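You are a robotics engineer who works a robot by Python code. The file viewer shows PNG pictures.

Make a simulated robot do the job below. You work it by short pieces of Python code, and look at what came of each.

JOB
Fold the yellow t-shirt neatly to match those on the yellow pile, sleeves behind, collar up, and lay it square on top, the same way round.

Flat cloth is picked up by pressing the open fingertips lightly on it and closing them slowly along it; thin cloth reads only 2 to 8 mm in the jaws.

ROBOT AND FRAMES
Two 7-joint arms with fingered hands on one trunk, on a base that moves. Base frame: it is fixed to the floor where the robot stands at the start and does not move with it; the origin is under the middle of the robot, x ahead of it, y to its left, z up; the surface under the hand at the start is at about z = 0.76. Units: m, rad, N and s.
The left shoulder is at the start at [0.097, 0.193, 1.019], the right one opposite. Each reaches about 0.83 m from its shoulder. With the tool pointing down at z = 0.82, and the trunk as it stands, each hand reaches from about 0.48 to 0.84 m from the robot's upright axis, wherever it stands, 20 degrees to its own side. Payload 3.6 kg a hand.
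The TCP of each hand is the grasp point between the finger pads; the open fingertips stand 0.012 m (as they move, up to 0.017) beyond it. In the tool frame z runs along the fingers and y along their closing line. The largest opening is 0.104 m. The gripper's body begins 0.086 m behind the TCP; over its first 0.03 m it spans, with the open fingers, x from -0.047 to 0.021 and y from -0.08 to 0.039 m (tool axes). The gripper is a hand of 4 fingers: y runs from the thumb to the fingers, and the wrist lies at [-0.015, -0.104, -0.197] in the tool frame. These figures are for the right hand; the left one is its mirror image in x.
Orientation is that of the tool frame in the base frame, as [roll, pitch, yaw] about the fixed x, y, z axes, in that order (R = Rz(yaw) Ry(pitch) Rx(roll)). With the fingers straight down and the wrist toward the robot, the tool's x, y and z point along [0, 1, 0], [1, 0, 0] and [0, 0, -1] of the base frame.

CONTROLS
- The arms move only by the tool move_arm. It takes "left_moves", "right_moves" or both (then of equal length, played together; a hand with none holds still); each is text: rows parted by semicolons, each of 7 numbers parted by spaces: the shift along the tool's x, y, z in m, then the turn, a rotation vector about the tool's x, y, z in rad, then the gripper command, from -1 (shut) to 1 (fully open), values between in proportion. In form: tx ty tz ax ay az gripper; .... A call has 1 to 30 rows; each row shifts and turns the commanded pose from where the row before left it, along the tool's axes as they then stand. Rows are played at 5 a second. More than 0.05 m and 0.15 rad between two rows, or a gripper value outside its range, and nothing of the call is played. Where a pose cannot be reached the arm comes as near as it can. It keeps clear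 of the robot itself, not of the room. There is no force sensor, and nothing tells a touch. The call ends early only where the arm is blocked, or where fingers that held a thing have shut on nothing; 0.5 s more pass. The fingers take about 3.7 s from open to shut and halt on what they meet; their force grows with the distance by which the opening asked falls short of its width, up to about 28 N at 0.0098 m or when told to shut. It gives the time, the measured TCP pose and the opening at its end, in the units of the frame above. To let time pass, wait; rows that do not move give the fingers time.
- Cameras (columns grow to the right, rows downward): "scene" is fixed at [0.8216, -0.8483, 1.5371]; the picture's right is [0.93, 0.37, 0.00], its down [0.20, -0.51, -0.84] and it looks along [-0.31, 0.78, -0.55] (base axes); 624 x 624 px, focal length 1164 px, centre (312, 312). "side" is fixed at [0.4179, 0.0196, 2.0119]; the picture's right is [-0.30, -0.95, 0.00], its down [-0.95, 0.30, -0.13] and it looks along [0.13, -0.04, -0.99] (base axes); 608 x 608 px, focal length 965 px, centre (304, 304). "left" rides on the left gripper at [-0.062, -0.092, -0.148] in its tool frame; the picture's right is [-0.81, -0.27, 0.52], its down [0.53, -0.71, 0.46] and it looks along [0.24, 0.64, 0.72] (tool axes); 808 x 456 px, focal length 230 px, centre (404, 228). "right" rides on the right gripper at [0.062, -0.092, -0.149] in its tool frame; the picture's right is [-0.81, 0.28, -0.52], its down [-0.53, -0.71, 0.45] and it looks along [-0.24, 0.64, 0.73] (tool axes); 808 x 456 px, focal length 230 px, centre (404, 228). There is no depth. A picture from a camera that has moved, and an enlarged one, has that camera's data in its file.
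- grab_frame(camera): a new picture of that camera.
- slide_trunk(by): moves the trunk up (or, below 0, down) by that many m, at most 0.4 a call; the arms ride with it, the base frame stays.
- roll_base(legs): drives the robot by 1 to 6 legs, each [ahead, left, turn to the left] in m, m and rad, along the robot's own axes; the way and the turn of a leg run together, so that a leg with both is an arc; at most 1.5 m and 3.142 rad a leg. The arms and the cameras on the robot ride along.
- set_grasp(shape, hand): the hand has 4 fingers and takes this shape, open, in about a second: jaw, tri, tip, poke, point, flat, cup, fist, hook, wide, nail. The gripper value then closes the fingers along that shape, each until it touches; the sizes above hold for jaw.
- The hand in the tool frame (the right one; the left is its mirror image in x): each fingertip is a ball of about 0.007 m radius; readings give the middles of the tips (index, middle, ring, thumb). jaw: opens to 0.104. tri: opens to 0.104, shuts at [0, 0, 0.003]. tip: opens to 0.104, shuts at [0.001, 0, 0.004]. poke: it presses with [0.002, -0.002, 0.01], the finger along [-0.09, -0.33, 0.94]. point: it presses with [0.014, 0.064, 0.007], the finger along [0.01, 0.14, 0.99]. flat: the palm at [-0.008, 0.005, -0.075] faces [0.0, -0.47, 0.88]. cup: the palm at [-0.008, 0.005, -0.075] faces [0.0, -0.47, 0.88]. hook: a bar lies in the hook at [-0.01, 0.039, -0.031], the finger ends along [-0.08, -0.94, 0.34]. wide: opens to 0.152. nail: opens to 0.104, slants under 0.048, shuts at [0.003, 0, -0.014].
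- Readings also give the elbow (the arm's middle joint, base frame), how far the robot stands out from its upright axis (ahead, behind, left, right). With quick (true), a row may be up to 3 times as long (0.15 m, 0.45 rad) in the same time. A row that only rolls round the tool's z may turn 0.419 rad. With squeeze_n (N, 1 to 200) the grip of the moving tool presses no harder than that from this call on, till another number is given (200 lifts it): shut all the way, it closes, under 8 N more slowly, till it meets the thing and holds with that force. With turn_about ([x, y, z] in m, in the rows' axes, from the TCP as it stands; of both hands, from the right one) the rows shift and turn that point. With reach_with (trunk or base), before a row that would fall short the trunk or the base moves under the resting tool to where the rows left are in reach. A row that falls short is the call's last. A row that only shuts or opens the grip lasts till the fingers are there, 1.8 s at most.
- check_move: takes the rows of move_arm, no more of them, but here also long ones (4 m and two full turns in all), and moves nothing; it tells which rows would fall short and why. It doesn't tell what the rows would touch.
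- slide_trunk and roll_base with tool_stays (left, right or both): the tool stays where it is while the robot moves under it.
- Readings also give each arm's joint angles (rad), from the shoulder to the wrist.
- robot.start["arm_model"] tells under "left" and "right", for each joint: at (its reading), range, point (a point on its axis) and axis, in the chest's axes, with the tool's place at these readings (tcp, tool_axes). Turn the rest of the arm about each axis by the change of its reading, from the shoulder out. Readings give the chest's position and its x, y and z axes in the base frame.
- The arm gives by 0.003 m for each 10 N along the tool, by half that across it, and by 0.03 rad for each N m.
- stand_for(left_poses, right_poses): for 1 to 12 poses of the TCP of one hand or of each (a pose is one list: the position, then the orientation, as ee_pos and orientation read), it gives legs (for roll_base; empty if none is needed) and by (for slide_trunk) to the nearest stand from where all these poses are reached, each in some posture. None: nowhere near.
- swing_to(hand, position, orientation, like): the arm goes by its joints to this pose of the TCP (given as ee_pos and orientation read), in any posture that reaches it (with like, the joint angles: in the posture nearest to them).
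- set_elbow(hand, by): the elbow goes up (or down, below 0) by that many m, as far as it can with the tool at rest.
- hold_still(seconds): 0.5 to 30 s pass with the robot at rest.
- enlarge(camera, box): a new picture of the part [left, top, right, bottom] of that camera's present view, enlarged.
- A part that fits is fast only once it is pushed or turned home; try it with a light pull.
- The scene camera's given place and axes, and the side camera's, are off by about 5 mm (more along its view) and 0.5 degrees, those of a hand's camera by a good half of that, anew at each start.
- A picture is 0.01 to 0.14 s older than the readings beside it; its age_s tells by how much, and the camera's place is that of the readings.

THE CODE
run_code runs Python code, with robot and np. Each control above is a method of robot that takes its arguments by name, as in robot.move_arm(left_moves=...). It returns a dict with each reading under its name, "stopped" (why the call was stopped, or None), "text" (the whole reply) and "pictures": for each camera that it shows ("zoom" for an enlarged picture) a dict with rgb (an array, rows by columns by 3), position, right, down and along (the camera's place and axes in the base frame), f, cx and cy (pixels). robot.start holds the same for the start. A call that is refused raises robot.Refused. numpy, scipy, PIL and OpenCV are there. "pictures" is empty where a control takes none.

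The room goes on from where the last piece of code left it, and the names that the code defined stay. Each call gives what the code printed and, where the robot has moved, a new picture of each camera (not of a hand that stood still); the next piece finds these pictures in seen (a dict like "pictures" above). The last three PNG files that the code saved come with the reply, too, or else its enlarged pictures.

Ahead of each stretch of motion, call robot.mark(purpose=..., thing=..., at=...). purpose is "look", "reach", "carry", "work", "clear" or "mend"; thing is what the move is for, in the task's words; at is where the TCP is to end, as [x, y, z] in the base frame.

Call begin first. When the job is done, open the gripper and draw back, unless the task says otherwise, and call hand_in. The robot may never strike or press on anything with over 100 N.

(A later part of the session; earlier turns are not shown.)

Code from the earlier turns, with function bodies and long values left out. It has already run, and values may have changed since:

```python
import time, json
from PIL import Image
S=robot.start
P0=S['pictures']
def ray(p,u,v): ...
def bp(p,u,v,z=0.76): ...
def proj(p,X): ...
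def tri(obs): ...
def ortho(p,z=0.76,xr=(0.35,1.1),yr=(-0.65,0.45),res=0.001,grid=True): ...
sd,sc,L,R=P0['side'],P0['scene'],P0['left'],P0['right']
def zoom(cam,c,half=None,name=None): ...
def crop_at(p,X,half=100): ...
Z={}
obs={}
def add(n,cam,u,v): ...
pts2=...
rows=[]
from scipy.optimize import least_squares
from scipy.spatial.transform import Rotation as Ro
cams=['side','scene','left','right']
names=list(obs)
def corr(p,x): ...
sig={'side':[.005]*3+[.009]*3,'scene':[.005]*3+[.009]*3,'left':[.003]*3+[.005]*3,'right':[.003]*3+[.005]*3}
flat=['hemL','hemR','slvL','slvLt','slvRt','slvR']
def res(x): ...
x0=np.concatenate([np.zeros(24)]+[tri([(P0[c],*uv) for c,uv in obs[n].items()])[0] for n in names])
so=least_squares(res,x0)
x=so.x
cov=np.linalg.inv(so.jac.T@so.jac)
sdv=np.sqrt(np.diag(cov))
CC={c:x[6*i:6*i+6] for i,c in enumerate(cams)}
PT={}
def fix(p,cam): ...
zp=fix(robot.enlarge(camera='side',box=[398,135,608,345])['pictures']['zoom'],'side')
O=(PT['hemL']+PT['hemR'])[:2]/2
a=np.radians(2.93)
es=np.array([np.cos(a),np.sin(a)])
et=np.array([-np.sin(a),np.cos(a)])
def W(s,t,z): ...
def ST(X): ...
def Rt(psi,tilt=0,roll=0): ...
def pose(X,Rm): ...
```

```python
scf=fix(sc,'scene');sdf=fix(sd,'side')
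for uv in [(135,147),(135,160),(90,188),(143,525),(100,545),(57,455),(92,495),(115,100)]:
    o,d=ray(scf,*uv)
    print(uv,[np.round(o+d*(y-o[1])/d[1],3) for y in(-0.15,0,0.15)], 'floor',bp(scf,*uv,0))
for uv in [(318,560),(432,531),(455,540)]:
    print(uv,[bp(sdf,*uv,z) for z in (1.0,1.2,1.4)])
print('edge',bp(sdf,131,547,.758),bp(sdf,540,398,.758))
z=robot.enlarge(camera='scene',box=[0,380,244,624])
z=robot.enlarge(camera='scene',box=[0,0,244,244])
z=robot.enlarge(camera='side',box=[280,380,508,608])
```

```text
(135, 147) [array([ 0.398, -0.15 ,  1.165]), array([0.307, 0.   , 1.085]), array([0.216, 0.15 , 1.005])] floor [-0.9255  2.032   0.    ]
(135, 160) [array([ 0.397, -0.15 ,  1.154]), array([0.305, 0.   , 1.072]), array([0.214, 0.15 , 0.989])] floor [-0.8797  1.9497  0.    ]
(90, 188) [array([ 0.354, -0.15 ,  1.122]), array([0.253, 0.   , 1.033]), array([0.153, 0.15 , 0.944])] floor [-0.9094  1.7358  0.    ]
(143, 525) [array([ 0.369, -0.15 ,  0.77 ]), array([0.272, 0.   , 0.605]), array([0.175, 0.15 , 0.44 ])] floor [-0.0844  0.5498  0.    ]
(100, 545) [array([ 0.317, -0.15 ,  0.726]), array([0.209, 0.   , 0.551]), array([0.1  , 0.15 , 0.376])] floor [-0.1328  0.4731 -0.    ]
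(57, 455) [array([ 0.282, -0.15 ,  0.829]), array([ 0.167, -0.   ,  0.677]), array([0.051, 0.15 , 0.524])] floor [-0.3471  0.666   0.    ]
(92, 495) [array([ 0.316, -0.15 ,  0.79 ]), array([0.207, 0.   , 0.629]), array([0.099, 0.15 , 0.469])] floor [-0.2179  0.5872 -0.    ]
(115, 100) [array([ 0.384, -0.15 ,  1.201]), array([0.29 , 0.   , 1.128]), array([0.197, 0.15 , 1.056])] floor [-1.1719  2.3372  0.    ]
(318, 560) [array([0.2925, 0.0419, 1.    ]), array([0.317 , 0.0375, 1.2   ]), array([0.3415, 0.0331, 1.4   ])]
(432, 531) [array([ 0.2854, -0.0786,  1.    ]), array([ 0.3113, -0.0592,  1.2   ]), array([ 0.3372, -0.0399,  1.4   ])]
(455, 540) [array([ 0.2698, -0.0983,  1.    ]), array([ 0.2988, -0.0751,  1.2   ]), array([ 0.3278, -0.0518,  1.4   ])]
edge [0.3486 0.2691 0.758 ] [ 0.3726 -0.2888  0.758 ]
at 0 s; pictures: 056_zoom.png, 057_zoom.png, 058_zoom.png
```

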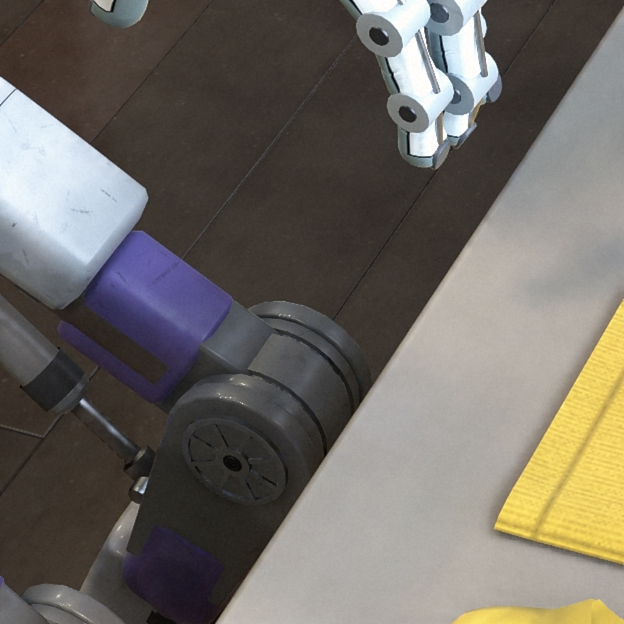

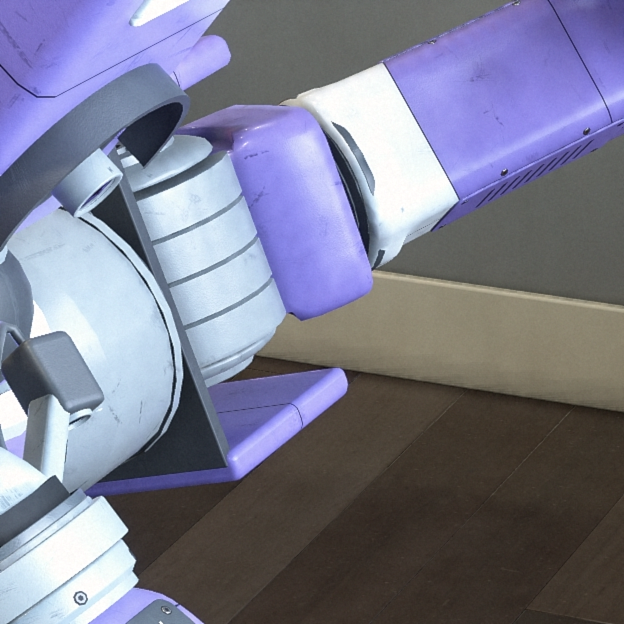

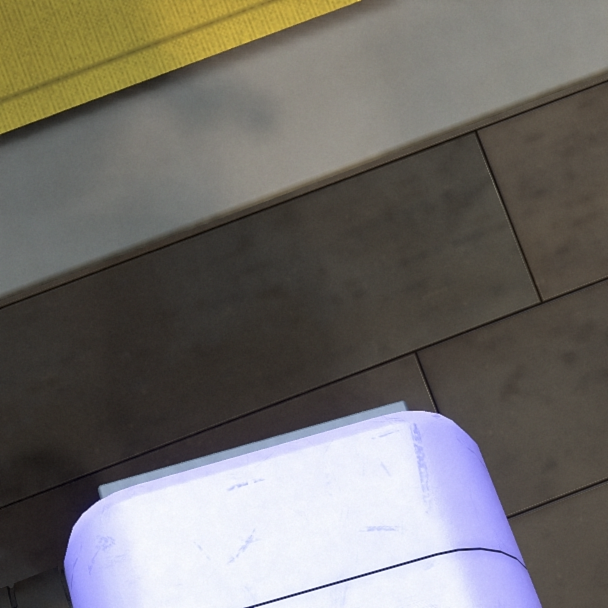

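```python
AM=S['arm_model']
def fk(h,q,full=False):
    m=AM[h];Rr=np.eye(3);tt=np.zeros(3);pts=[]
    for i in range(7):
        p=np.array(m['point'][i]);ax=np.array(m['axis'][i]);ax=ax/np.linalg.norm(ax)
        pts.append(Rr@p+tt)
        Ri=Ro.from_rotvec(ax*(q[i]-m['at'][i])).as_matrix()
        tt=tt+Rr@(p-Ri@p);Rr=Rr@Ri
    X=Rr@np.array(m['tcp'])+tt;A=Rr@np.array(m['tool_axes']).T
    return (X,A,np.array(pts)) if full else (X,A)
CH0=np.array(S['chest position']);CA0=np.array(S['chest axes']).T
X,A=fk('left',S['left_joint angles']);print(CH0+CA0@X,CA0@A)
def ik(h,X,A,q0,ch=CH0,ca=CA0,wreg=0.002):
    Xc=ca.T@(X-ch);Ac=ca.T@A;rg=np.array(AM[h]['range']);q0=np.clip(q0,rg[:,0]+.051,rg[:,1]-.051)
    def f(q):
        x,a=fk(h,q);return np.concatenate([x-Xc,0.2*Ro.from_matrix(a@Ac.T).as_rotvec(),wreg*(q-q0)])
    s=least_squares(f,q0,bounds=(rg[:,0]+.05,rg[:,1]-.05),max_nfev=40)
    e=f(s.x);return s.x,np.linalg.norm(e[:6])
qL=np.array(S['left_joint angles']);qR=np.array(S['right_joint angles'])
t0=time.time()
for psi in [0,-30,-60,-90]:
    for y in [0.19,0.05,-0.07]:
        row=''
        for xx in np.arange(0.25,0.85,0.05):
            q,e=ik('left',np.array([xx,y,0.77]),Rt(psi),qL)
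            row+=' %.2f'%xx if e<0.003 else '  -- '
        print(psi,y,row)
print(time.time()-t0)
```

```text
[0.4995 0.2414 1.0335] [[ 0.0008  1.     -0.0003]
 [ 1.     -0.0009  0.0003]
 [ 0.0003 -0.0003 -1.    ]]
0 0.19   --   --   --   --  0.45 0.50 0.55 0.60 0.65 0.70 0.75 0.80
0 0.05   --   --   --   --  0.45 0.50 0.55 0.60 0.65 0.70 0.75  -- 
0 -0.07  0.25 0.30 0.35 0.40 0.45 0.50 0.55 0.60 0.65 0.70 0.75  -- 
-30 0.19   --   --   --   --  0.45 0.50 0.55 0.60 0.65 0.70 0.75  -- 
-30 0.05   --   --   --   --  0.45 0.50 0.55 0.60 0.65 0.70 0.75  -- 
-30 -0.07   --   --  0.35 0.40 0.45 0.50 0.55 0.60 0.65 0.70 0.75  -- 
-60 0.19   --   --   --  0.40 0.45 0.50 0.55 0.60 0.65 0.70  --   -- 
-60 0.05   --   --   --  0.40 0.45 0.50 0.55 0.60 0.65 0.70  --   -- 
-60 -0.07   --   --  0.35 0.40 0.45 0.50 0.55 0.60 0.65 0.70  --   -- 
-90 0.19   --   --  0.35 0.40 0.45 0.50 0.55 0.60 0.65  --   --   -- 
-90 0.05   --   --  0.35 0.40 0.45 0.50 0.55 0.60 0.65  --   --   -- 
-90 -0.07   --  0.30 0.35 0.40 0.45 0.50 0.55 0.60 0.65  --   --   -- 
3.7066426277160645
at 0 s; pictures: none, as the robot has not moved
```

```python
A3=2.93
for psi in [0,20,45]:
    r=robot.stand_for(left_poses=[pose(W(.02,.06,.77),Rt(A3-psi)),pose(W(.2,.06,.93),Rt(A3-psi)),pose(W(.40,.06,.78),Rt(A3-psi))],right_poses=[pose(W(.02,-.06,.77),Rt(A3+psi)),pose(W(.2,-.06,.93),Rt(A3+psi)),pose(W(.40,-.06,.78),Rt(A3+psi))])
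    print(psi,r['text'])
for xx in [0.3,0.35,0.4,0.8,0.83,0.86,0.9]:
    r=robot.stand_for(left_poses=[pose([xx,0.1,.77],Rt(0))]);print(xx,r['text'].replace('\n',' '))
def rows_from(X0,R0,path):
    out=[];X,Rm=np.array(X0),R0
    for (Xn,Rn,g) in path:
        d=Rm.T@(np.array(Xn)-X);rv=Ro.from_matrix(Rm.T@Rn).as_rotvec()
        out.append([*d,*rv,g]);X,Rm=np.array(Xn),Rn
    return out
def txt(rows): return '; '.join(' '.join('%.5f'%v for v in r) for r in rows)
def cur(r,h): return np.array(r[h+'_ee_pos']),Ro.from_euler('xyz',r[h+'_orientation']).as_matrix()
for xx in [0.3,0.35,0.8,0.83,0.86]:
    rr=rows_from(*cur(S,'left'),[(np.array([xx,0.1,0.77]),Rt(0),1)])
    print(xx,robot.check_move(left_moves=txt(rr))['text'])
```

```text
0 legs: [[0.3, 0.15, 0.0], [0.0, 0.0, -0.262]]
by: 0.2
20 legs: [[0.3, 0.15, 0.0], [0.0, 0.0, -0.262]]
by: 0.2
45 legs: [[0.3, 0.075, 0.0]]
by: 0.2
0.3 legs: [] by: 0.2
0.35 legs: [[-0.075, 0.0, 0.0]] by: 0.0
0.4 legs: [] by: 0.1
0.8 legs: [[0.15, 0.0, 0.0]] by: 0.0
0.83 legs: [[0.15, -0.075, 0.0]] by: 0.0
0.86 legs: [[0.225, 0.0, 0.0]] by: 0.0
0.9 legs: [[0.225, 0.0, 0.0]] by: 0.0
0.3 left hand would fall short: row 1 (row 1: joint 4 at its end (1 is at the shoulder); short by 0.215 m and 0.0 rad; the last pose is in reach with the trunk moved by 0.15 m; with reach_with the robot looks for a place from which the rows are in reach)
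left fingertips at the last pose, as now bent (base frame): [[0.358, 0.094, 0.767], [0.359, 0.111, 0.766], [0.36, 0.128, 0.77], [0.241, 0.1, 0.768]]
0.35 left hand would fall short: row 1 (row 1: joint 4 at its end (1 is at the shoulder); short by 0.174 m and 0.0 rad; the last pose is in reach with the trunk moved by 0.15 m; with reach_with the robot looks for a place from which the rows are in reach)
left fingertips at the last pose, as now bent (base frame): [[0.408, 0.094, 0.767], [0.409, 0.111, 0.766], [0.41, 0.128, 0.77], [0.291, 0.1, 0.768]]
0.8 left hand would fall short: row 1 (row 1: the arm is stretched; short by 0.004 m and 0.0 rad; the last pose is in reach with the trunk moved by -0.05 m; with reach_with the robot looks for a place from which the rows are in reach)
left fingertips at the last pose, as now bent (base frame): [[0.858, 0.094, 0.767], [0.859, 0.111, 0.766], [0.86, 0.128, 0.77], [0.741, 0.1, 0.768]]
0.83 left hand would fall short: row 1 (row 1: the arm is stretched; short by 0.042 m and 0.0 rad; the last pose is in reach with the trunk moved by -0.15 m; with reach_with the robot looks for a place from which the rows are in reach)
left fingertips at the last pose, as now bent (base frame): [[0.888, 0.094, 0.767], [0.889, 0.111, 0.766], [0.89, 0.128, 0.77], [0.771, 0.1, 0.768]]
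0.86 left hand would fall short: row 1 (row 1: the arm is stretched; short by 0.075 m and 0.0 rad; no clear posture reaches the last pose from here; it does with the base 0.1 m ahead and 0.0 to the left and the trunk moved by -0.15; with reach_with the robot looks for a place from which the rows are in reach)
left fingertips at the last pose, as now bent (base frame): [[0.918, 0.094, 0.767], [0.919, 0.111, 0.766], [0.92, 0.128, 0.77], [0.801, 0.1, 0.768]]
at 0 s; pictures: scene, side
```

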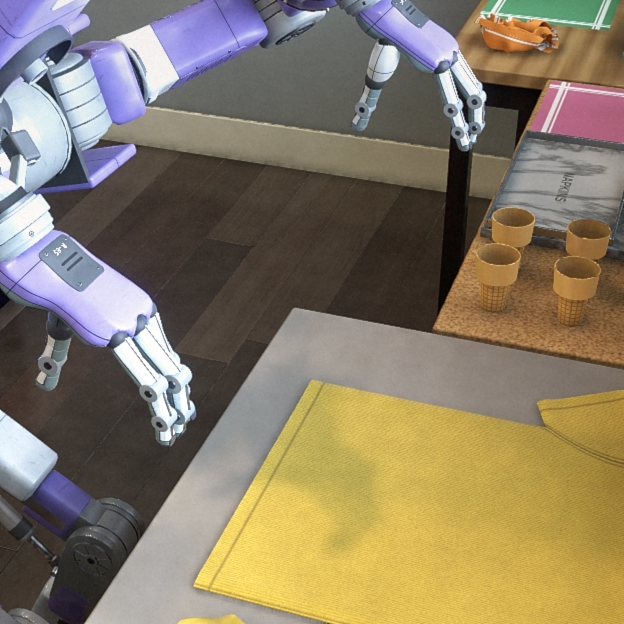

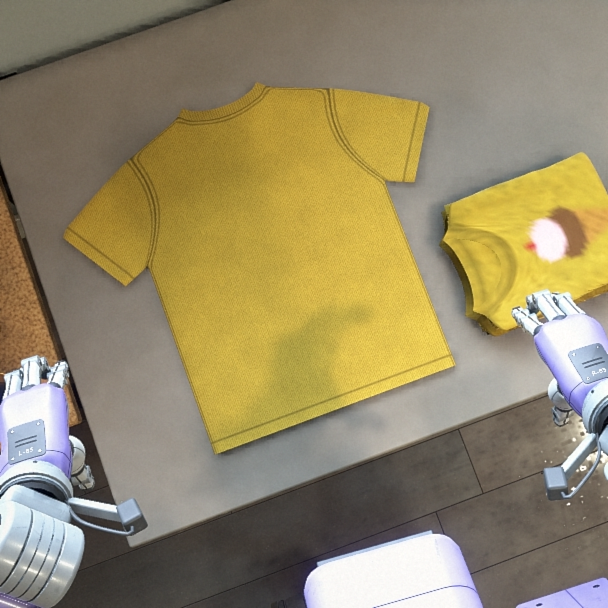

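```python
def chest_for(bx,by,bh):
    Rz=Ro.from_euler('z',bh).as_matrix();return np.array([bx,by,0])+Rz@CH0,Rz@CA0
def Rs(psi,tilt=0,roll=0,lean=0):
    # psi in shirt axes; lean: about the shirt's t axis, + = fingers point ahead (wrist toward the robot)
    return Ro.from_euler('z',A3,degrees=True).as_matrix()@Ro.from_euler('y',-lean,degrees=True).as_matrix()@Rt(psi,tilt,roll)
def show(h,poses,ch,ca,q):
    for X,A in poses:
        q,e=ik(h,X,A,q,ch,ca);_,_,p=fk(h,q,True);p=ch+p@ca.T
        cam=X+A@np.array([0.062 if h=='right' else -0.062,-0.092,-0.149])
        print(h,np.round(X,3),'err %.4f'%e,'q',np.round(q,2),'elb',np.round(p[3],2),'wr',np.round(p[5],2),'d %.3f'%np.linalg.norm(p[5]-p[1]),'cam',np.round(cam,2))
ch,ca=chest_for(0.12,-0.048,0.051)
show('left',[(W(.31,.23,.80),Rs(-70)),(W(.315,.215,.77),Rs(-70)),(W(.315,.17,.85),Rs(-75,-8,0,4)),(W(.315,.088,.88),Rs(-82,-15,0,8)),(W(.315,.01,.85),Rs(-90,-25,0,12)),(W(.315,-.035,.785),Rs(-95,-35,0,15)),(W(.315,-.08,.80),Rs(-95,-35,0,15))],ch,ca,qL)
show('right',[(W(.022,.15,.80),Rs(90)),(W(.022,.135,.77),Rs(90)),(W(.022,.088,.81),Rs(90,15)),(W(.022,.045,.78),Rs(90,35)),(W(.022,-.02,.80),Rs(90,35))],ch,ca,qR)
```

```text
left [0.734 0.214 0.8  ] err 0.0001 q [ 1.89  0.79 -1.05  1.2   1.76 -1.34 -0.92] elb [0.42 0.37 0.96] wr [0.71 0.32 1.  ] d 0.528 cam [0.64 0.27 0.95]
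left [0.74  0.199 0.77 ] err 0.0000 q [ 1.84  0.75 -1.06  1.18  1.74 -1.28 -0.93] elb [0.43 0.36 0.94] wr [0.71 0.3  0.97] d 0.531 cam [0.65 0.26 0.92]
left [0.742 0.154 0.85 ] err 0.0000 q [ 2.04  0.66 -1.12  1.26  1.64 -1.43 -0.77] elb [0.46 0.33 0.99] wr [0.72 0.23 1.06] d 0.520 cam [0.65 0.2  1.  ]
left [0.747 0.072 0.88 ] err 0.0000 q [ 2.16  0.46 -1.19  1.25  1.55 -1.48 -0.69] elb [0.49 0.28 1.01] wr [0.72 0.12 1.1 ] d 0.521 cam [0.65 0.11 1.04]
left [ 0.751 -0.006  0.85 ] err 0.0000 q [ 2.18  0.21 -1.33  1.16  1.41 -1.48 -0.67] elb [0.52 0.2  1.02] wr [0.72 0.   1.07] d 0.534 cam [0.65 0.01 1.01]
left [ 0.753 -0.051  0.785] err 0.0000 q [ 2.13  0.   -1.48  1.01  1.25 -1.43 -0.65] elb [0.52 0.14 1.  ] wr [ 0.71 -0.08  1.  ] d 0.553 cam [ 0.65 -0.06  0.94]
left [ 0.755 -0.095  0.8  ] err 0.0000 q [ 2.17 -0.17 -1.47  0.81  1.27 -1.44 -0.69] elb [0.51 0.08 1.01] wr [ 0.71 -0.13  1.02] d 0.575 cam [ 0.65 -0.11  0.95]
right [0.451 0.119 0.8  ] err 0.0801 q [-1.1   2.52  1.54  2.32  1.21 -0.69  0.22] elb [ 0.5  -0.38  0.97] wr [ 0.48 -0.09  0.97] d 0.294 cam [0.39 0.02 0.95]
right [0.452 0.104 0.77 ] err 0.0696 q [-1.1   2.52  1.46  2.31  1.16 -0.66  0.22] elb [ 0.5  -0.38  0.97] wr [ 0.48 -0.09  0.94] d 0.298 cam [0.39 0.01 0.92]
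right [0.454 0.057 0.81 ] err 0.0000 q [-1.05  2.51  1.52  2.33  1.24 -0.65  0.22] elb [ 0.5  -0.38  0.98] wr [ 0.48 -0.09  0.97] d 0.291 cam [ 0.4  -0.07  0.93]
right [0.456 0.014 0.78 ] err 0.0001 q [-0.9   2.29  0.98  2.32  0.97  0.11  0.2 ] elb [ 0.46 -0.44  1.01] wr [ 0.48 -0.18  0.88] d 0.294 cam [ 0.4  -0.15  0.85]
right [ 0.459 -0.051  0.8  ] err 0.0000 q [-0.49  2.2   0.55  2.36  0.75  0.36  0.43] elb [ 0.43 -0.47  1.08] wr [ 0.48 -0.25  0.9 ] d 0.284 cam [ 0.41 -0.21  0.87]
at 0 s; pictures: none, as the robot has not moved
```

```python
def to_now(X,A,b=(0.12,-0.048,0.051)):
    Rz=Ro.from_euler('z',b[2]).as_matrix();return Rz.T@(X-np.array([b[0],b[1],0])),Rz.T@A
Rp=[(W(.022,.15,.80),Rs(90)),(W(.022,.135,.77),Rs(90)),(W(.022,.088,.81),Rs(90,15)),(W(.022,.045,.78),Rs(90,35)),(W(.022,-.02,.80),Rs(90,35))]
rr=rows_from(*cur(S,'right'),[(*to_now(*p),0) for p in Rp])
print(robot.check_move(right_moves=txt(rr))['text'])
show('right',Rp,ch,ca,np.array([1.9,0.8,-1.0,2.0,1.5,-1.0,-0.5]))
show('right',Rp,ch,ca,np.array([1.2,0.9,-0.6,2.0,1.0,-0.5,0]))
```

```text
right hand would fall short: row 1, 2, 3 (row 1: joint 4 at its end (1 is at the shoulder); short by 0.307 m and 1.065 rad; another posture of the arm reaches the last pose; with reach_with the robot looks for a place from which the rows are in reach)
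right fingertips at the last pose, as now bent (base frame): [[0.333, 0.029, 0.831], [0.35, 0.031, 0.831], [0.367, 0.029, 0.834], [0.339, -0.067, 0.765]]
right [0.451 0.119 0.8  ] err 0.0000 q [ 1.85  0.21 -1.32  2.09  1.18 -1.26  0.23] elb [ 0.52 -0.26  0.91] wr [0.47 0.02 1.  ] d 0.351 cam [0.39 0.02 0.95]
right [0.452 0.104 0.77 ] err 0.0000 q [ 1.79  0.27 -1.36  2.12  1.13 -1.22  0.2 ] elb [ 0.51 -0.28  0.9 ] wr [0.47 0.   0.97] d 0.344 cam [0.39 0.01 0.92]
right [0.454 0.057 0.81 ] err 0.0000 q [ 1.69  0.58 -1.21  2.33  1.22 -0.99  0.06] elb [ 0.48 -0.37  0.89] wr [ 0.48 -0.09  0.97] d 0.291 cam [ 0.4  -0.07  0.93]
right [0.456 0.014 0.78 ] err 0.0001 q [ 1.29  0.88 -1.08  2.32  1.58 -0.57 -0.63] elb [ 0.38 -0.45  0.85] wr [ 0.48 -0.18  0.88] d 0.294 cam [ 0.4  -0.15  0.85]
right [ 0.459 -0.051  0.8  ] err 0.0000 q [ 1.18  1.1  -0.88  2.36  1.95 -0.63 -0.92] elb [ 0.34 -0.5   0.89] wr [ 0.48 -0.25  0.9 ] d 0.284 cam [ 0.41 -0.21  0.87]
right [0.451 0.119 0.8  ] err 0.0000 q [ 1.71  0.17 -1.21  2.09  1.13 -1.39  0.17] elb [ 0.51 -0.25  0.88] wr [0.47 0.02 1.  ] d 0.351 cam [0.39 0.02 0.95]
right [0.452 0.104 0.77 ] err 0.0000 q [ 1.65  0.24 -1.24  2.12  1.08 -1.34  0.13] elb [ 0.5  -0.27  0.86] wr [0.47 0.   0.97] d 0.344 cam [0.39 0.01 0.92]
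right [0.454 0.057 0.81 ] err 0.0000 q [ 1.53  0.52 -1.06  2.33  1.2  -1.14 -0.  ] elb [ 0.46 -0.36  0.85] wr [ 0.48 -0.09  0.97] d 0.291 cam [ 0.4  -0.07  0.93]
right [0.456 0.014 0.78 ] err 0.0001 q [ 1.12  0.81 -0.88  2.32  1.54 -0.72 -0.63] elb [ 0.36 -0.44  0.82] wr [ 0.48 -0.18  0.88] d 0.294 cam [ 0.4  -0.15  0.85]
right [ 0.459 -0.051  0.8  ] err 0.0000 q [ 1.01  1.01 -0.67  2.36  1.86 -0.75 -0.86] elb [ 0.32 -0.49  0.86] wr [ 0.48 -0.25  0.9 ] d 0.284 cam [ 0.41 -0.21  0.87]
at 0 s; pictures: scene, side
```

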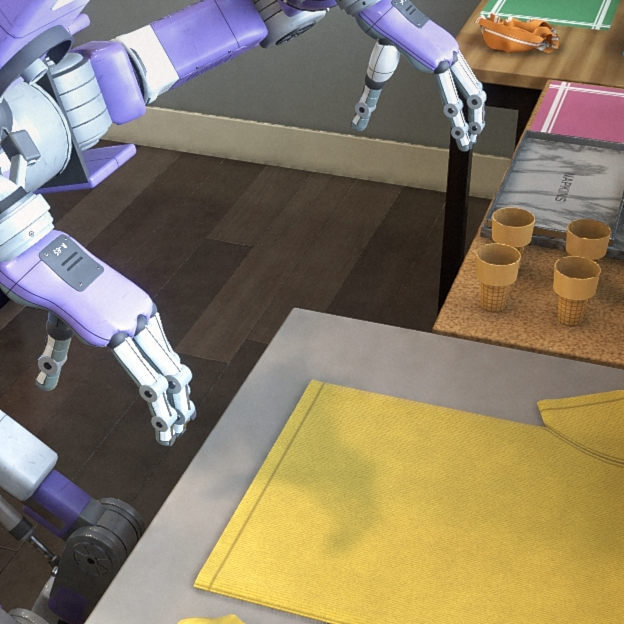

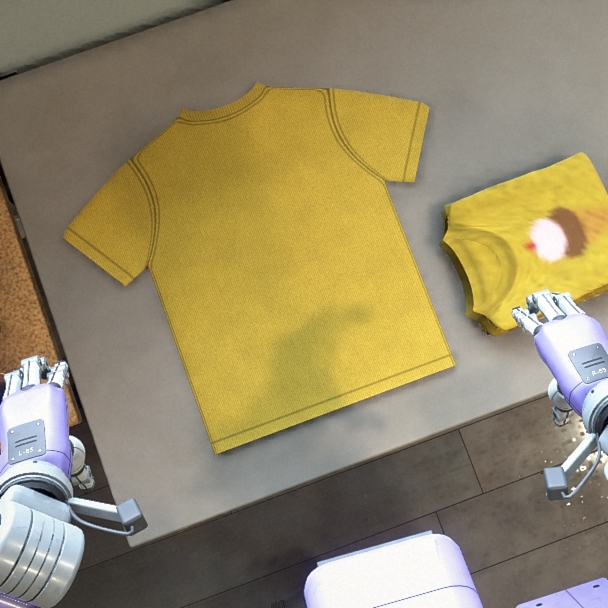

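```python
B1=(0.11,-0.048,0.051)
ch,ca=chest_for(*B1)
Xh,Ah=W(.03,.12,.86),Rs(85)
for q0 in ([2.2,0.3,-1.6,2.0,1.2,-1.0,0.3],[2.4,0.3,-1.8,2.0,1.2,-1.0,0.3]):
    qh,e=ik('right',Xh,Ah,np.array(q0),ch,ca);print(qh,e)
    show('right',Rp,ch,ca,qh)
qh,e=ik('right',Xh,Ah,np.array([2.3,0.3,-1.7,2.0,1.2,-1.0,0.3]),ch,ca)
for u in np.linspace(0,1,9):
    X,A,p=fk('right',qR+(qh-qR)*u,True);print(np.round(ch+ca@X,3),np.round(ch+ca@p[3],2),np.round(ca@A[:,2],2))
```

```text
[ 2.2491  0.3482 -1.4702  2.1434  1.4392 -1.037   0.3689] 5.9144439388900855e-06
right [0.451 0.119 0.8  ] err 0.0000 q [ 2.14  0.25 -1.58  2.06  1.32 -0.96  0.3 ] elb [ 0.53 -0.27  1.  ] wr [0.47 0.02 1.  ] d 0.358 cam [0.39 0.02 0.95]
right [0.452 0.104 0.77 ] err 0.0000 q [ 2.08  0.3  -1.63  2.09  1.24 -0.92  0.29] elb [ 0.52 -0.28  0.98] wr [0.47 0.   0.97] d 0.352 cam [0.39 0.01 0.92]
right [0.454 0.057 0.81 ] err 0.0000 q [ 2.03  0.63 -1.55  2.3   1.29 -0.7   0.14] elb [ 0.49 -0.38  0.97] wr [ 0.48 -0.09  0.97] d 0.300 cam [ 0.4  -0.07  0.93]
right [0.456 0.014 0.78 ] err 0.0001 q [ 1.56  0.93 -1.37  2.29  1.73 -0.4  -0.71] elb [ 0.4  -0.46  0.9 ] wr [ 0.48 -0.18  0.88] d 0.303 cam [ 0.4  -0.15  0.85]
right [ 0.459 -0.051  0.8  ] err 0.0000 q [ 1.44  1.15 -1.16  2.32  2.1  -0.53 -1.04] elb [ 0.35 -0.5   0.92] wr [ 0.48 -0.25  0.9 ] d 0.293 cam [ 0.41 -0.21  0.87]
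[ 2.378   0.3531 -1.5908  2.1434  1.4905 -0.9081  0.3855] 7.539339389618274e-06
right [0.451 0.119 0.8  ] err 0.0000 q [ 2.26  0.24 -1.69  2.06  1.36 -0.84  0.34] elb [ 0.53 -0.27  1.03] wr [0.47 0.02 1.  ] d 0.358 cam [0.39 0.02 0.95]
right [0.452 0.104 0.77 ] err 0.0000 q [ 2.21  0.29 -1.74  2.09  1.27 -0.8   0.34] elb [ 0.53 -0.28  1.01] wr [0.47 0.   0.97] d 0.352 cam [0.39 0.01 0.92]
right [0.454 0.057 0.81 ] err 0.0000 q [ 2.17  0.63 -1.7   2.3   1.29 -0.58  0.2 ] elb [ 0.49 -0.38  1.  ] wr [ 0.48 -0.09  0.97] d 0.300 cam [ 0.4  -0.07  0.93]
right [0.456 0.014 0.78 ] err 0.0002 q [ 1.64  0.94 -1.46  2.29  1.77 -0.35 -0.73] elb [ 0.4  -0.46  0.91] wr [ 0.48 -0.18  0.88] d 0.303 cam [ 0.4  -0.15  0.85]
right [ 0.459 -0.051  0.8  ] err 0.0001 q [ 1.51  1.16 -1.24  2.32  2.15 -0.5  -1.08] elb [ 0.35 -0.5   0.93] wr [ 0.48 -0.25  0.9 ] d 0.293 cam [ 0.41 -0.21  0.87]
[ 0.538 -0.271  1.001] [ 0.22 -0.49  1.21] [ 0. -0. -1.]
[ 0.548 -0.289  0.988] [ 0.22 -0.53  1.14] [ 0.03  0.18 -0.98]
[ 0.562 -0.277  0.966] [ 0.23 -0.54  1.07] [ 0.02  0.35 -0.94]
[ 0.575 -0.233  0.946] [ 0.28 -0.54  1.01] [-0.02  0.46 -0.89]
[ 0.579 -0.164  0.934] [ 0.33 -0.52  0.97] [-0.1   0.51 -0.85]
[ 0.568 -0.083  0.927] [ 0.4  -0.48  0.96] [-0.17  0.48 -0.86]
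[ 0.538 -0.005  0.918] [ 0.46 -0.43  0.97] [-0.2   0.37 -0.91]
[0.497 0.056 0.897] [ 0.5  -0.37  1.  ] [-0.15  0.2  -0.97]
[0.46 0.09 0.86] [ 0.52 -0.3   1.05] [ 0.  0. -1.]
at 0 s; pictures: none, as the robot has not moved
```

```python
def brief(r):
    print('t',r['clock'],'stopped',r['stopped'],'base',r['robot x, y, heading'],'chest',r['chest position'])
    for h in('left','right'):
        X,A=cur(r,h);print(' ',h,X,'st',np.round(ST(X),4),'rpy',r[h+'_orientation'],'gap',r[h+'_finger_gap'],'q',r[h+'_joint angles'],'elb',r[h+'_elbow']);print('     tips',r[h+'_fingertips'])
robot.mark(purpose='reach',thing='yellow t-shirt, left hem corner and left sleeve',at=[float(v) for v in Xh])
r=robot.roll_base(legs=[[0.111,-0.048,0.052]]);brief(r)
if r['stopped'] is None:
    p=pose(Xh,Ah)
    r=robot.swing_to(hand='right',position=p[:3],orientation=p[3:],like=[float(v) for v in qh]);brief(r)
```

```text
t 1.7 stopped None base [0.1113, -0.0428, 0.054] chest [0.1923, -0.0411, 1.0313]
  left [0.5973 0.2228 1.034 ] st [0.1736 0.2459] rpy [-3.142, 0.0, 1.625] gap 0.1037 q [2.506, 1.094, -1.173, 2.011, 1.459, -1.71, 0.876] elb [0.34, 0.425, 1.078]
     tips [[-0.0063, 0.0578, 0.0033], [0.0115, 0.0592, 0.0033], [0.0277, 0.0601, -0.0003], [-0.0003, -0.0587, 0.0016]]
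  right [ 0.54   -0.2666  1.0006] st [ 0.0914 -0.2399] rpy [3.138, 0.002, 1.625] gap 0.1037 q [0.834, 2.175, 0.293, 2.349, 1.82, -1.04, 0.935] elb [0.225, -0.485, 1.205]
     tips [[0.0061, 0.058, 0.0034], [-0.011, 0.0598, 0.0035], [-0.0279, 0.0589, -0.0001], [-0.0009, -0.0587, 0.0015]]
t 5.5 stopped None base [0.1116, -0.0429, 0.054] chest [0.1927, -0.0414, 1.0318]
  left [0.598  0.2225 1.0338] st [0.1743 0.2456] rpy [-3.142, 0.0, 1.625] gap 0.1037 q [2.505, 1.096, -1.173, 2.011, 1.459, -1.709, 0.876] elb [0.34, 0.425, 1.078]
     tips [[-0.0063, 0.0578, 0.0033], [0.0115, 0.0592, 0.0033], [0.0277, 0.0601, -0.0003], [-0.0003, -0.0587, 0.0016]]
  right [0.4603 0.0898 0.8599] st [0.03   0.1201] rpy [3.14, 0.002, 3.105] gap 0.1037 q [2.323, 0.363, -1.541, 2.161, 1.459, -0.96, 0.391] elb [0.523, -0.3, 1.053]
     tips [[0.0061, 0.058, 0.0034], [-0.011, 0.0598, 0.0035], [-0.0279, 0.0589, -0.0001], [-0.0009, -0.0587, 0.0015]]
at 5 s; pictures: scene, right, left, side
```

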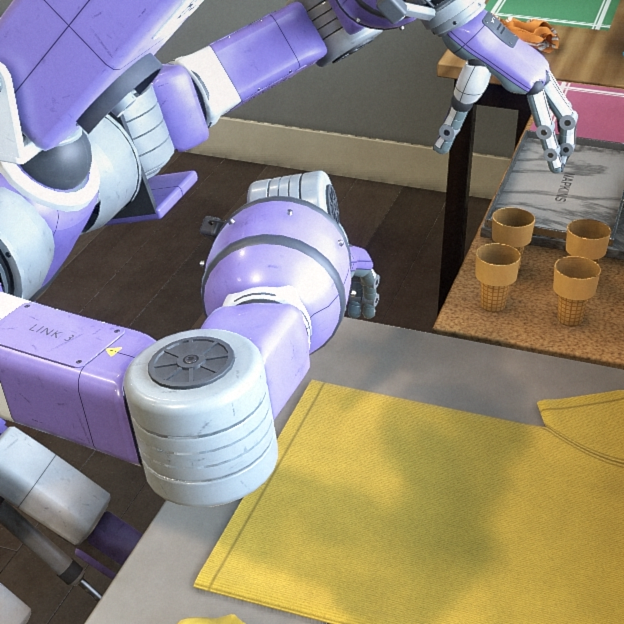

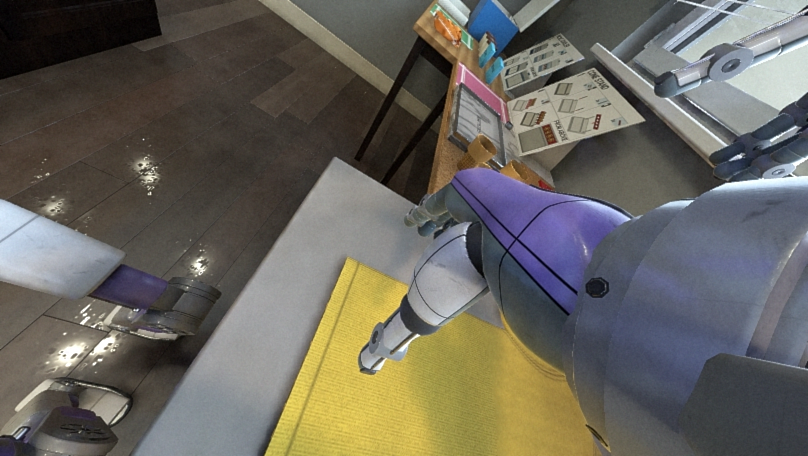

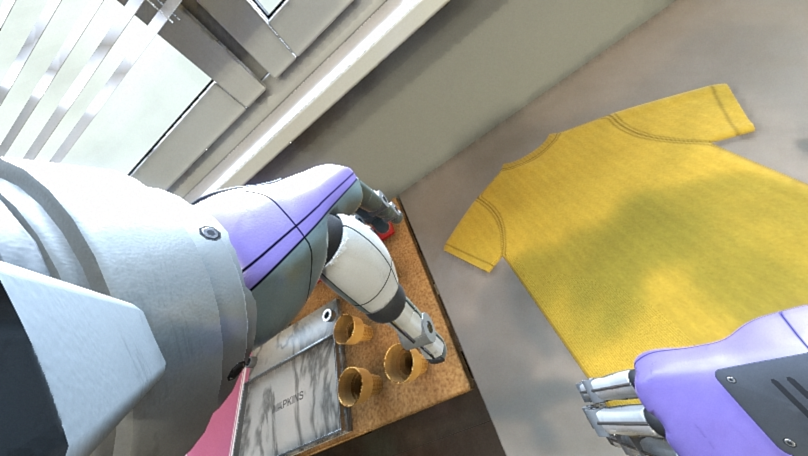

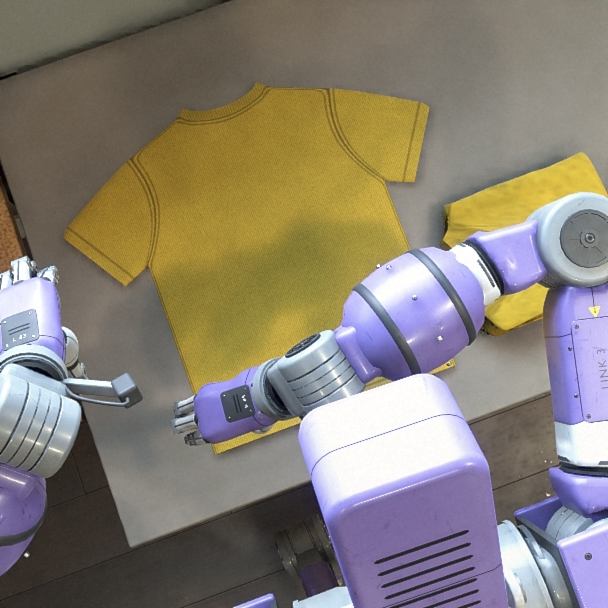

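```python
P1=dict(seen)
print('cone1',tri([(fix(P1['scene'],'scene'),498,255),(fix(P1['left'],'left'),398,364)]))
print('cone2',tri([(fix(P1['scene'],'scene'),513,217),(fix(P1['left'],'left'),352,388)]))
views=[]
def zoomX(cam,X,Pv):
    uv=proj(fix(Pv[cam],cam),X);p=zoom(cam,uv);c,o=crop_at(fix(p,cam),X);return p,o,c
rows=[];Z1={}
for n,cam in [('hemL','right'),('slvL','left'),('slvLt','left'),('pitL','left'),('slvR','left')]:
    p,o,c=zoomX(cam,PT[n],P1);Z1[n,cam]=(p,o);rows.append(c)
Image.fromarray(np.hstack(rows)).save('m.png')
z=robot.enlarge(camera='right',box=[330,180,500,390])
```

```text
cone1 (array([0.5764, 0.3667, 0.831 ]), [array([0.1, 0. ]), array([ 0., -0.])])
cone2 (array([0.5699, 0.4613, 0.8333]), [array([-1.4,  0.8]), array([-0.9, -0.9])])
at 5 s; pictures: m.png
```

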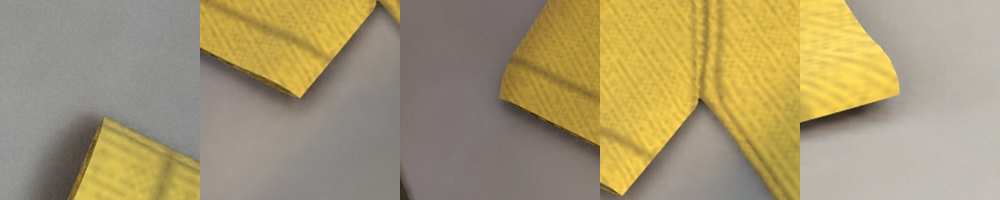

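```python
from scipy.spatial.transform import Slerp
from scipy.interpolate import CubicSpline, PchipInterpolator
def G(gap): return float(np.clip(2*gap/0.104-1,-1,1))
def smooth(u): return u*u*(3-2*u)
def path(keys,n,ease=True,us=None):
    """keys: list of (X,R,g) incl. the start; n rows, evenly timed keys unless us is given"""
    us=np.linspace(0,1,len(keys)) if us is None else np.array(us,float)
    Xs=np.array([k[0] for k in keys]);sp=PchipInterpolator(us,Xs) if len(keys)>2 else (lambda u:Xs[0]+(Xs[1]-Xs[0])*u)
    sl=Slerp(us,Ro.from_matrix([k[1] for k in keys]));gs=[k[2] for k in keys];out=[]
    for i in range(1,n+1):
        u=i/n; u=0.5*smooth(u)+0.5*u if ease else u; u=min(u,1)
        out.append((np.array(sp(u)),sl(u).as_matrix(),float(np.interp(u,us,gs))))
    return out
CMD={h:(*cur(r,h),1.0) for h in('left','right')}
LOG=[]
def go(left=None,right=None,check=False,quiet=False,**kw):
    global r
    a={}
    for h,p in(('left',left),('right',right)):
        if p is not None: a[h+'_moves']=txt(rows_from(CMD[h][0],CMD[h][1],p))
    if check:
        print(robot.check_move(**a)['text'].split('\nleft fingertips')[0][:900]);return
    r=robot.move_arm(**a,**kw)
    for h,p in(('left',left),('right',right)):
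        if p is not None: CMD[h]=p[-1]
    LOG.append(r)
    if not quiet: brief(r)
    for h in('left','right'):
        X,A=cur(r,h);print('  dev',h,np.round((X-CMD[h][0])*1000,1),np.round(Ro.from_matrix(A@CMD[h][1].T).as_rotvec(),4))
    return r
# pinch geometry
u_s=np.array([np.cos(np.radians(-68)),np.sin(np.radians(-68))])
Ccuff=np.array([0.3358,0.2598])-0.042*np.array([0.845,0.535])
GAP=0.038;half=GAP/2+0.007
Ls=Ccuff+u_s*(0.041-half); Rh=np.array([0.022,0.1657-0.041+half]);print(Ls,Rh)
pl=path([CMD['left'],(W(.28,.235,.90),Rs(-50),G(0.055)),(W(*Ls,.80),Rs(-68),G(GAP))],13,us=[0,.65,1])
pr=path([CMD['right'],(W(*Rh,.80),Rs(90),G(GAP))],13)
pl=[(X,A,G(0.104+(GAP-0.104)*(i+1)/13)) for i,(X,A,g) in enumerate(pl)]
pr=[(X,A,G(0.104+(GAP-0.104)*(i+1)/13)) for i,(X,A,g) in enumerate(pr)]
go(pl,pr,check=True)
```

```text
[0.3059 0.2234] [0.022  0.1507]
every row is in reach
at 5 s; pictures: scene, side
```

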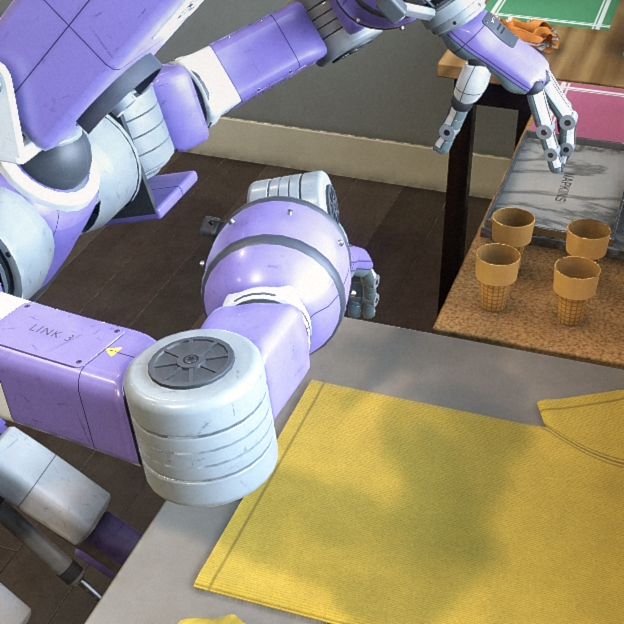

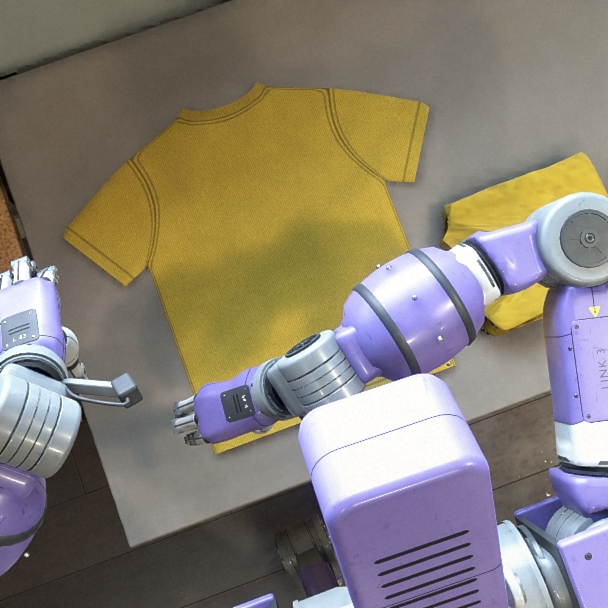

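```python
robot.mark(purpose='reach',thing='yellow t-shirt, left sleeve and left hem corner',at=[float(v) for v in W(*Ls,.775)])
go(pl,pr);
```

```text
t 8.5 stopped None base [0.1116, -0.0429, 0.054] chest [0.1929, -0.0413, 1.0314]
  left [0.7308 0.2061 0.7999] st [0.3061 0.2224] rpy [3.14, -0.004, 0.435] gap 0.0387 q [1.969, 0.805, -1.208, 1.22, 1.827, -1.241, -0.874] elb [0.418, 0.37, 0.972]
     tips [[-0.0051, 0.0256, 0.0043], [0.0111, 0.0267, 0.0037], [0.0274, 0.0272, 0.0002], [-0.0001, -0.0247, 0.0031]]
  right [0.4507 0.1198 0.7999] st [0.0219 0.1506] rpy [-3.138, 0.0, -3.087] gap 0.0381 q [2.203, 0.253, -1.634, 2.077, 1.335, -0.901, 0.326] elb [0.531, -0.2659, 1.014]
     tips [[0.006, 0.0247, 0.0036], [-0.0104, 0.0263, 0.0032], [-0.027, 0.0271, -0.0003], [0.0011, -0.0242, 0.0024]]
  dev left [ 0.2 -1.  -0.1] [ 0.0002 -0.0043 -0.0001]
  dev right [-0.  -0.1 -0.1] [-0.0036 -0.0002  0.0035]
at 8 s; pictures: scene, right, left, side
```

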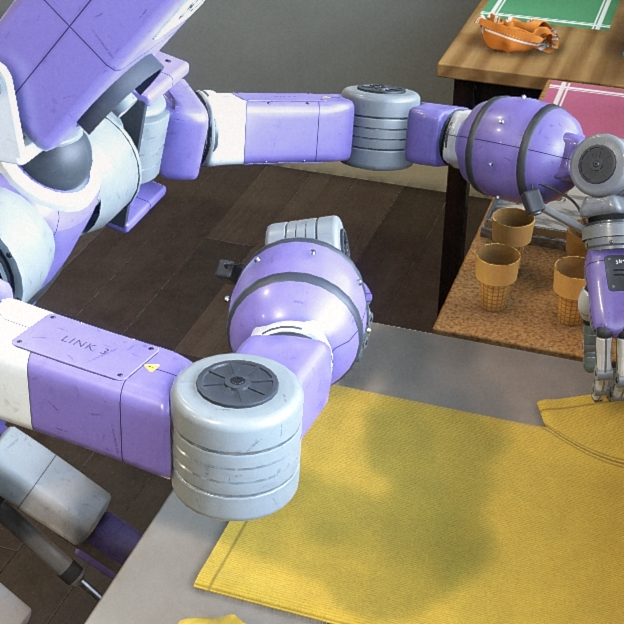

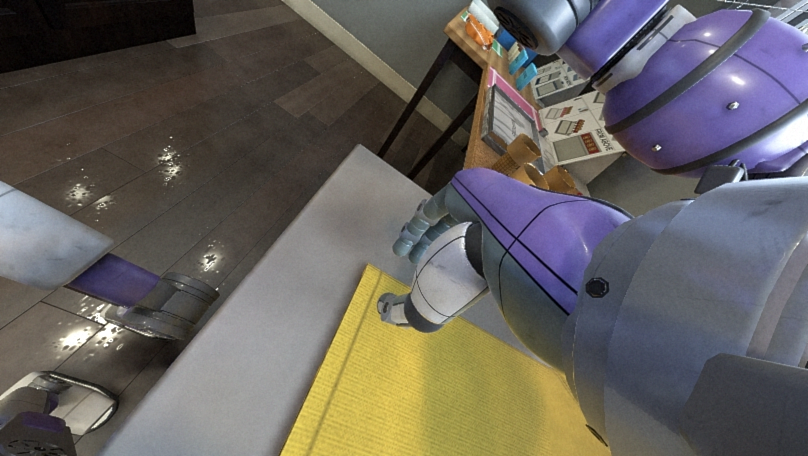

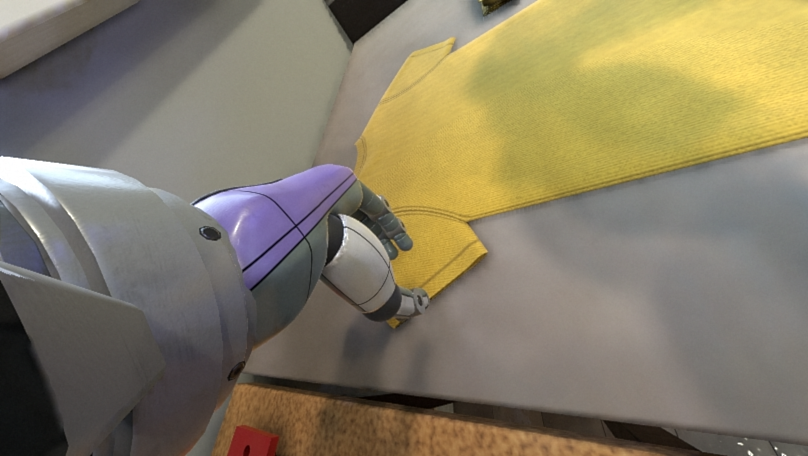

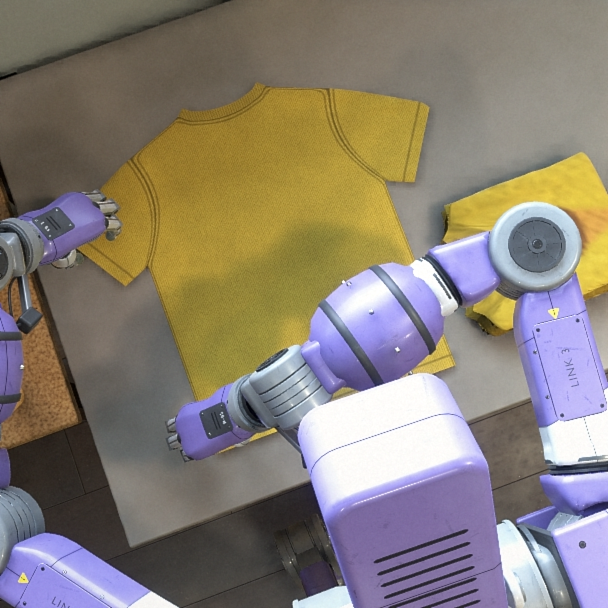

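```python
P2=dict(seen);Z2={};rows=[]
for n,cam in [('hemL','right'),('slvL','left'),('slvLt','left'),('pitL','left'),('slvR','left')]:
    p,o,c=zoomX(cam,PT[n],P2);Z2[n,cam]=(p,o);rows.append(c)
Image.fromarray(np.hstack(rows)).save('m.png')
```

```text
at 8 s; pictures: m.png
```

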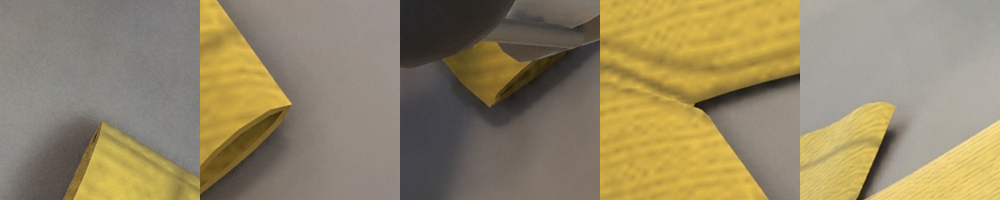

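```python
V=[]  # (name,cam,picture,u,v,sigma_px)
for n in obs:
    for c,uv in obs[n].items(): V.append((n,c,P0[c],uv[0],uv[1],0.35))
def addv(Zd,n,cam,u,v,s=2.5):
    p,o=Zd[n,cam];V.append((n,cam,p,o[0]+u,o[1]+v,s))
addv(Z1,'hemL','right',105,116,4);addv(Z1,'slvL','left',101,98);addv(Z1,'slvLt','left',100,98);addv(Z1,'pitL','left',100,98);addv(Z1,'slvR','left',99,95)
addv(Z2,'hemL','right',103,121,5);addv(Z2,'slvL','left',92,105,5);addv(Z2,'slvLt','left',92,107,5);addv(Z2,'pitL','left',95,105,5);addv(Z2,'slvR','left',95,106,4)
def res2(x):
    global CC
    rr=[];CC={c:x[6*i:6*i+6] for i,c in enumerate(cams)}
    for c in cams: rr+=list(CC[c]/sig[c])
    Xs=x[24:].reshape(-1,3)
    for n,c,p,u,v,s in V: rr+=list((proj(fix(p,c),Xs[names.index(n)])-[u,v])/s)
    zs=np.array([Xs[names.index(n)][2] for n in flat]); rr+=list((zs-zs.mean())/0.001)
    return np.array(rr)
so=least_squares(res2,x);x2=so.x;res2(x2)
sdv=np.sqrt(np.diag(np.linalg.inv(so.jac.T@so.jac)));print(so.cost,CC)
for i,n in enumerate(names): PT[n]=x2[24+3*i:27+3*i];print(n,PT[n],sdv[24+3*i:27+3*i],ST(PT[n]))
```

```text
13.127790263642211 {'side': array([-0.001 ,  0.0011,  0.0018, -0.0026, -0.0024,  0.0039]), 'scene': array([-0.0002,  0.0012,  0.0003,  0.0033,  0.001 , -0.0001]), 'left': array([-0.0013,  0.001 ,  0.0006, -0.0028, -0.0006,  0.0021]), 'right': array([ 0.005 , -0.0004, -0.0014,  0.0021,  0.0039, -0.0043])}
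hemL [0.43   0.1338 0.7629] [0.0005 0.0006 0.0022] [0.0019 0.1656]
hemR [ 0.4472 -0.1973  0.7632] [0.0007 0.0006 0.0022] [ 0.0023 -0.166 ]
slvL [0.6737 0.1836 0.7642] [0.0007 0.0007 0.0022] [0.2479 0.2029]
pitL [0.6921 0.1496 0.7617] [0.0007 0.0007 0.0022] [0.2646 0.168 ]
slvLt [0.7605 0.2451 0.763 ] [0.0009 0.0009 0.0023] [0.3378 0.2599]
slvRt [ 0.7869 -0.2736  0.7639] [0.0011 0.0011 0.0022] [ 0.3376 -0.2595]
slvR [ 0.6951 -0.2219  0.7643] [0.0008 0.0009 0.0021] [ 0.2485 -0.2032]
colL [0.8852 0.0444 0.7623] [0.0012 0.001  0.0025] [0.452  0.0531]
colR [ 0.8906 -0.0613  0.7629] [0.0012 0.0011 0.0024] [ 0.452  -0.0528]
pc1 [ 0.605  -0.2286  0.7899] [0.0008 0.0008 0.0022] [ 0.1583 -0.2052]
pc2 [ 0.5067 -0.2363  0.789 ] [0.0009 0.0008 0.0028] [ 0.0597 -0.208 ]
pb1 [ 0.6032 -0.2249  0.7701] [0.001  0.0009 0.0027] [ 0.1567 -0.2015]
pb2 [ 0.5051 -0.2286  0.7677] [0.0009 0.0008 0.0029] [ 0.0585 -0.2002]
at 8 s; pictures: none, as the robot has not moved
```

```python
O=O+0.002*es
def line(h,X,n,A=None,g=None,ease=True):
    return path([CMD[h],(np.array(X),CMD[h][1] if A is None else A,CMD[h][2] if g is None else g)],n,ease)
go(line('left',W(*Ls,.772),4),line('right',W(*Rh,.772),4));
def pair(name='pair.png',hs=('left','right')):
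    ims=[]
    for h in hs:
        ims.append(robot.enlarge(camera=h,box=[284,205,524,340])['pictures']['zoom']['rgb'])
    Image.fromarray(np.vstack(ims)).save(name)
pair()
```

```text
t 9.8 stopped None base [0.1116, -0.0429, 0.054] chest [0.1926, -0.0413, 1.031]
  left [0.7325 0.2069 0.7735] st [0.3058 0.2231] rpy [3.138, -0.005, 0.436] gap 0.0355 q [1.918, 0.794, -1.204, 1.199, 1.819, -1.203, -0.911] elb [0.418, 0.367, 0.959]
     tips [[-0.0066, 0.0251, 0.0037], [0.0114, 0.0253, 0.0039], [0.0274, 0.0272, 0.0002], [-0.0003, -0.027, 0.0023]]
  right [0.4527 0.1195 0.7736] st [0.0219 0.1502] rpy [-3.138, 0.0, -3.087] gap 0.0378 q [2.164, 0.25, -1.686, 2.059, 1.274, -0.862, 0.325] elb [0.53, -0.265, 1.0]
     tips [[0.0057, 0.0259, 0.0042], [-0.0104, 0.0263, 0.0032], [-0.027, 0.0271, -0.0003], [-0.0008, -0.0261, 0.0032]]
  dev left [-0.1 -0.3  1.5] [-0.0011 -0.006   0.0009]
  dev right [-0.  -0.5  1.6] [-0.0036 -0.0002  0.0035]
at 10 s; pictures: scene, right, left, side, pair.png
```

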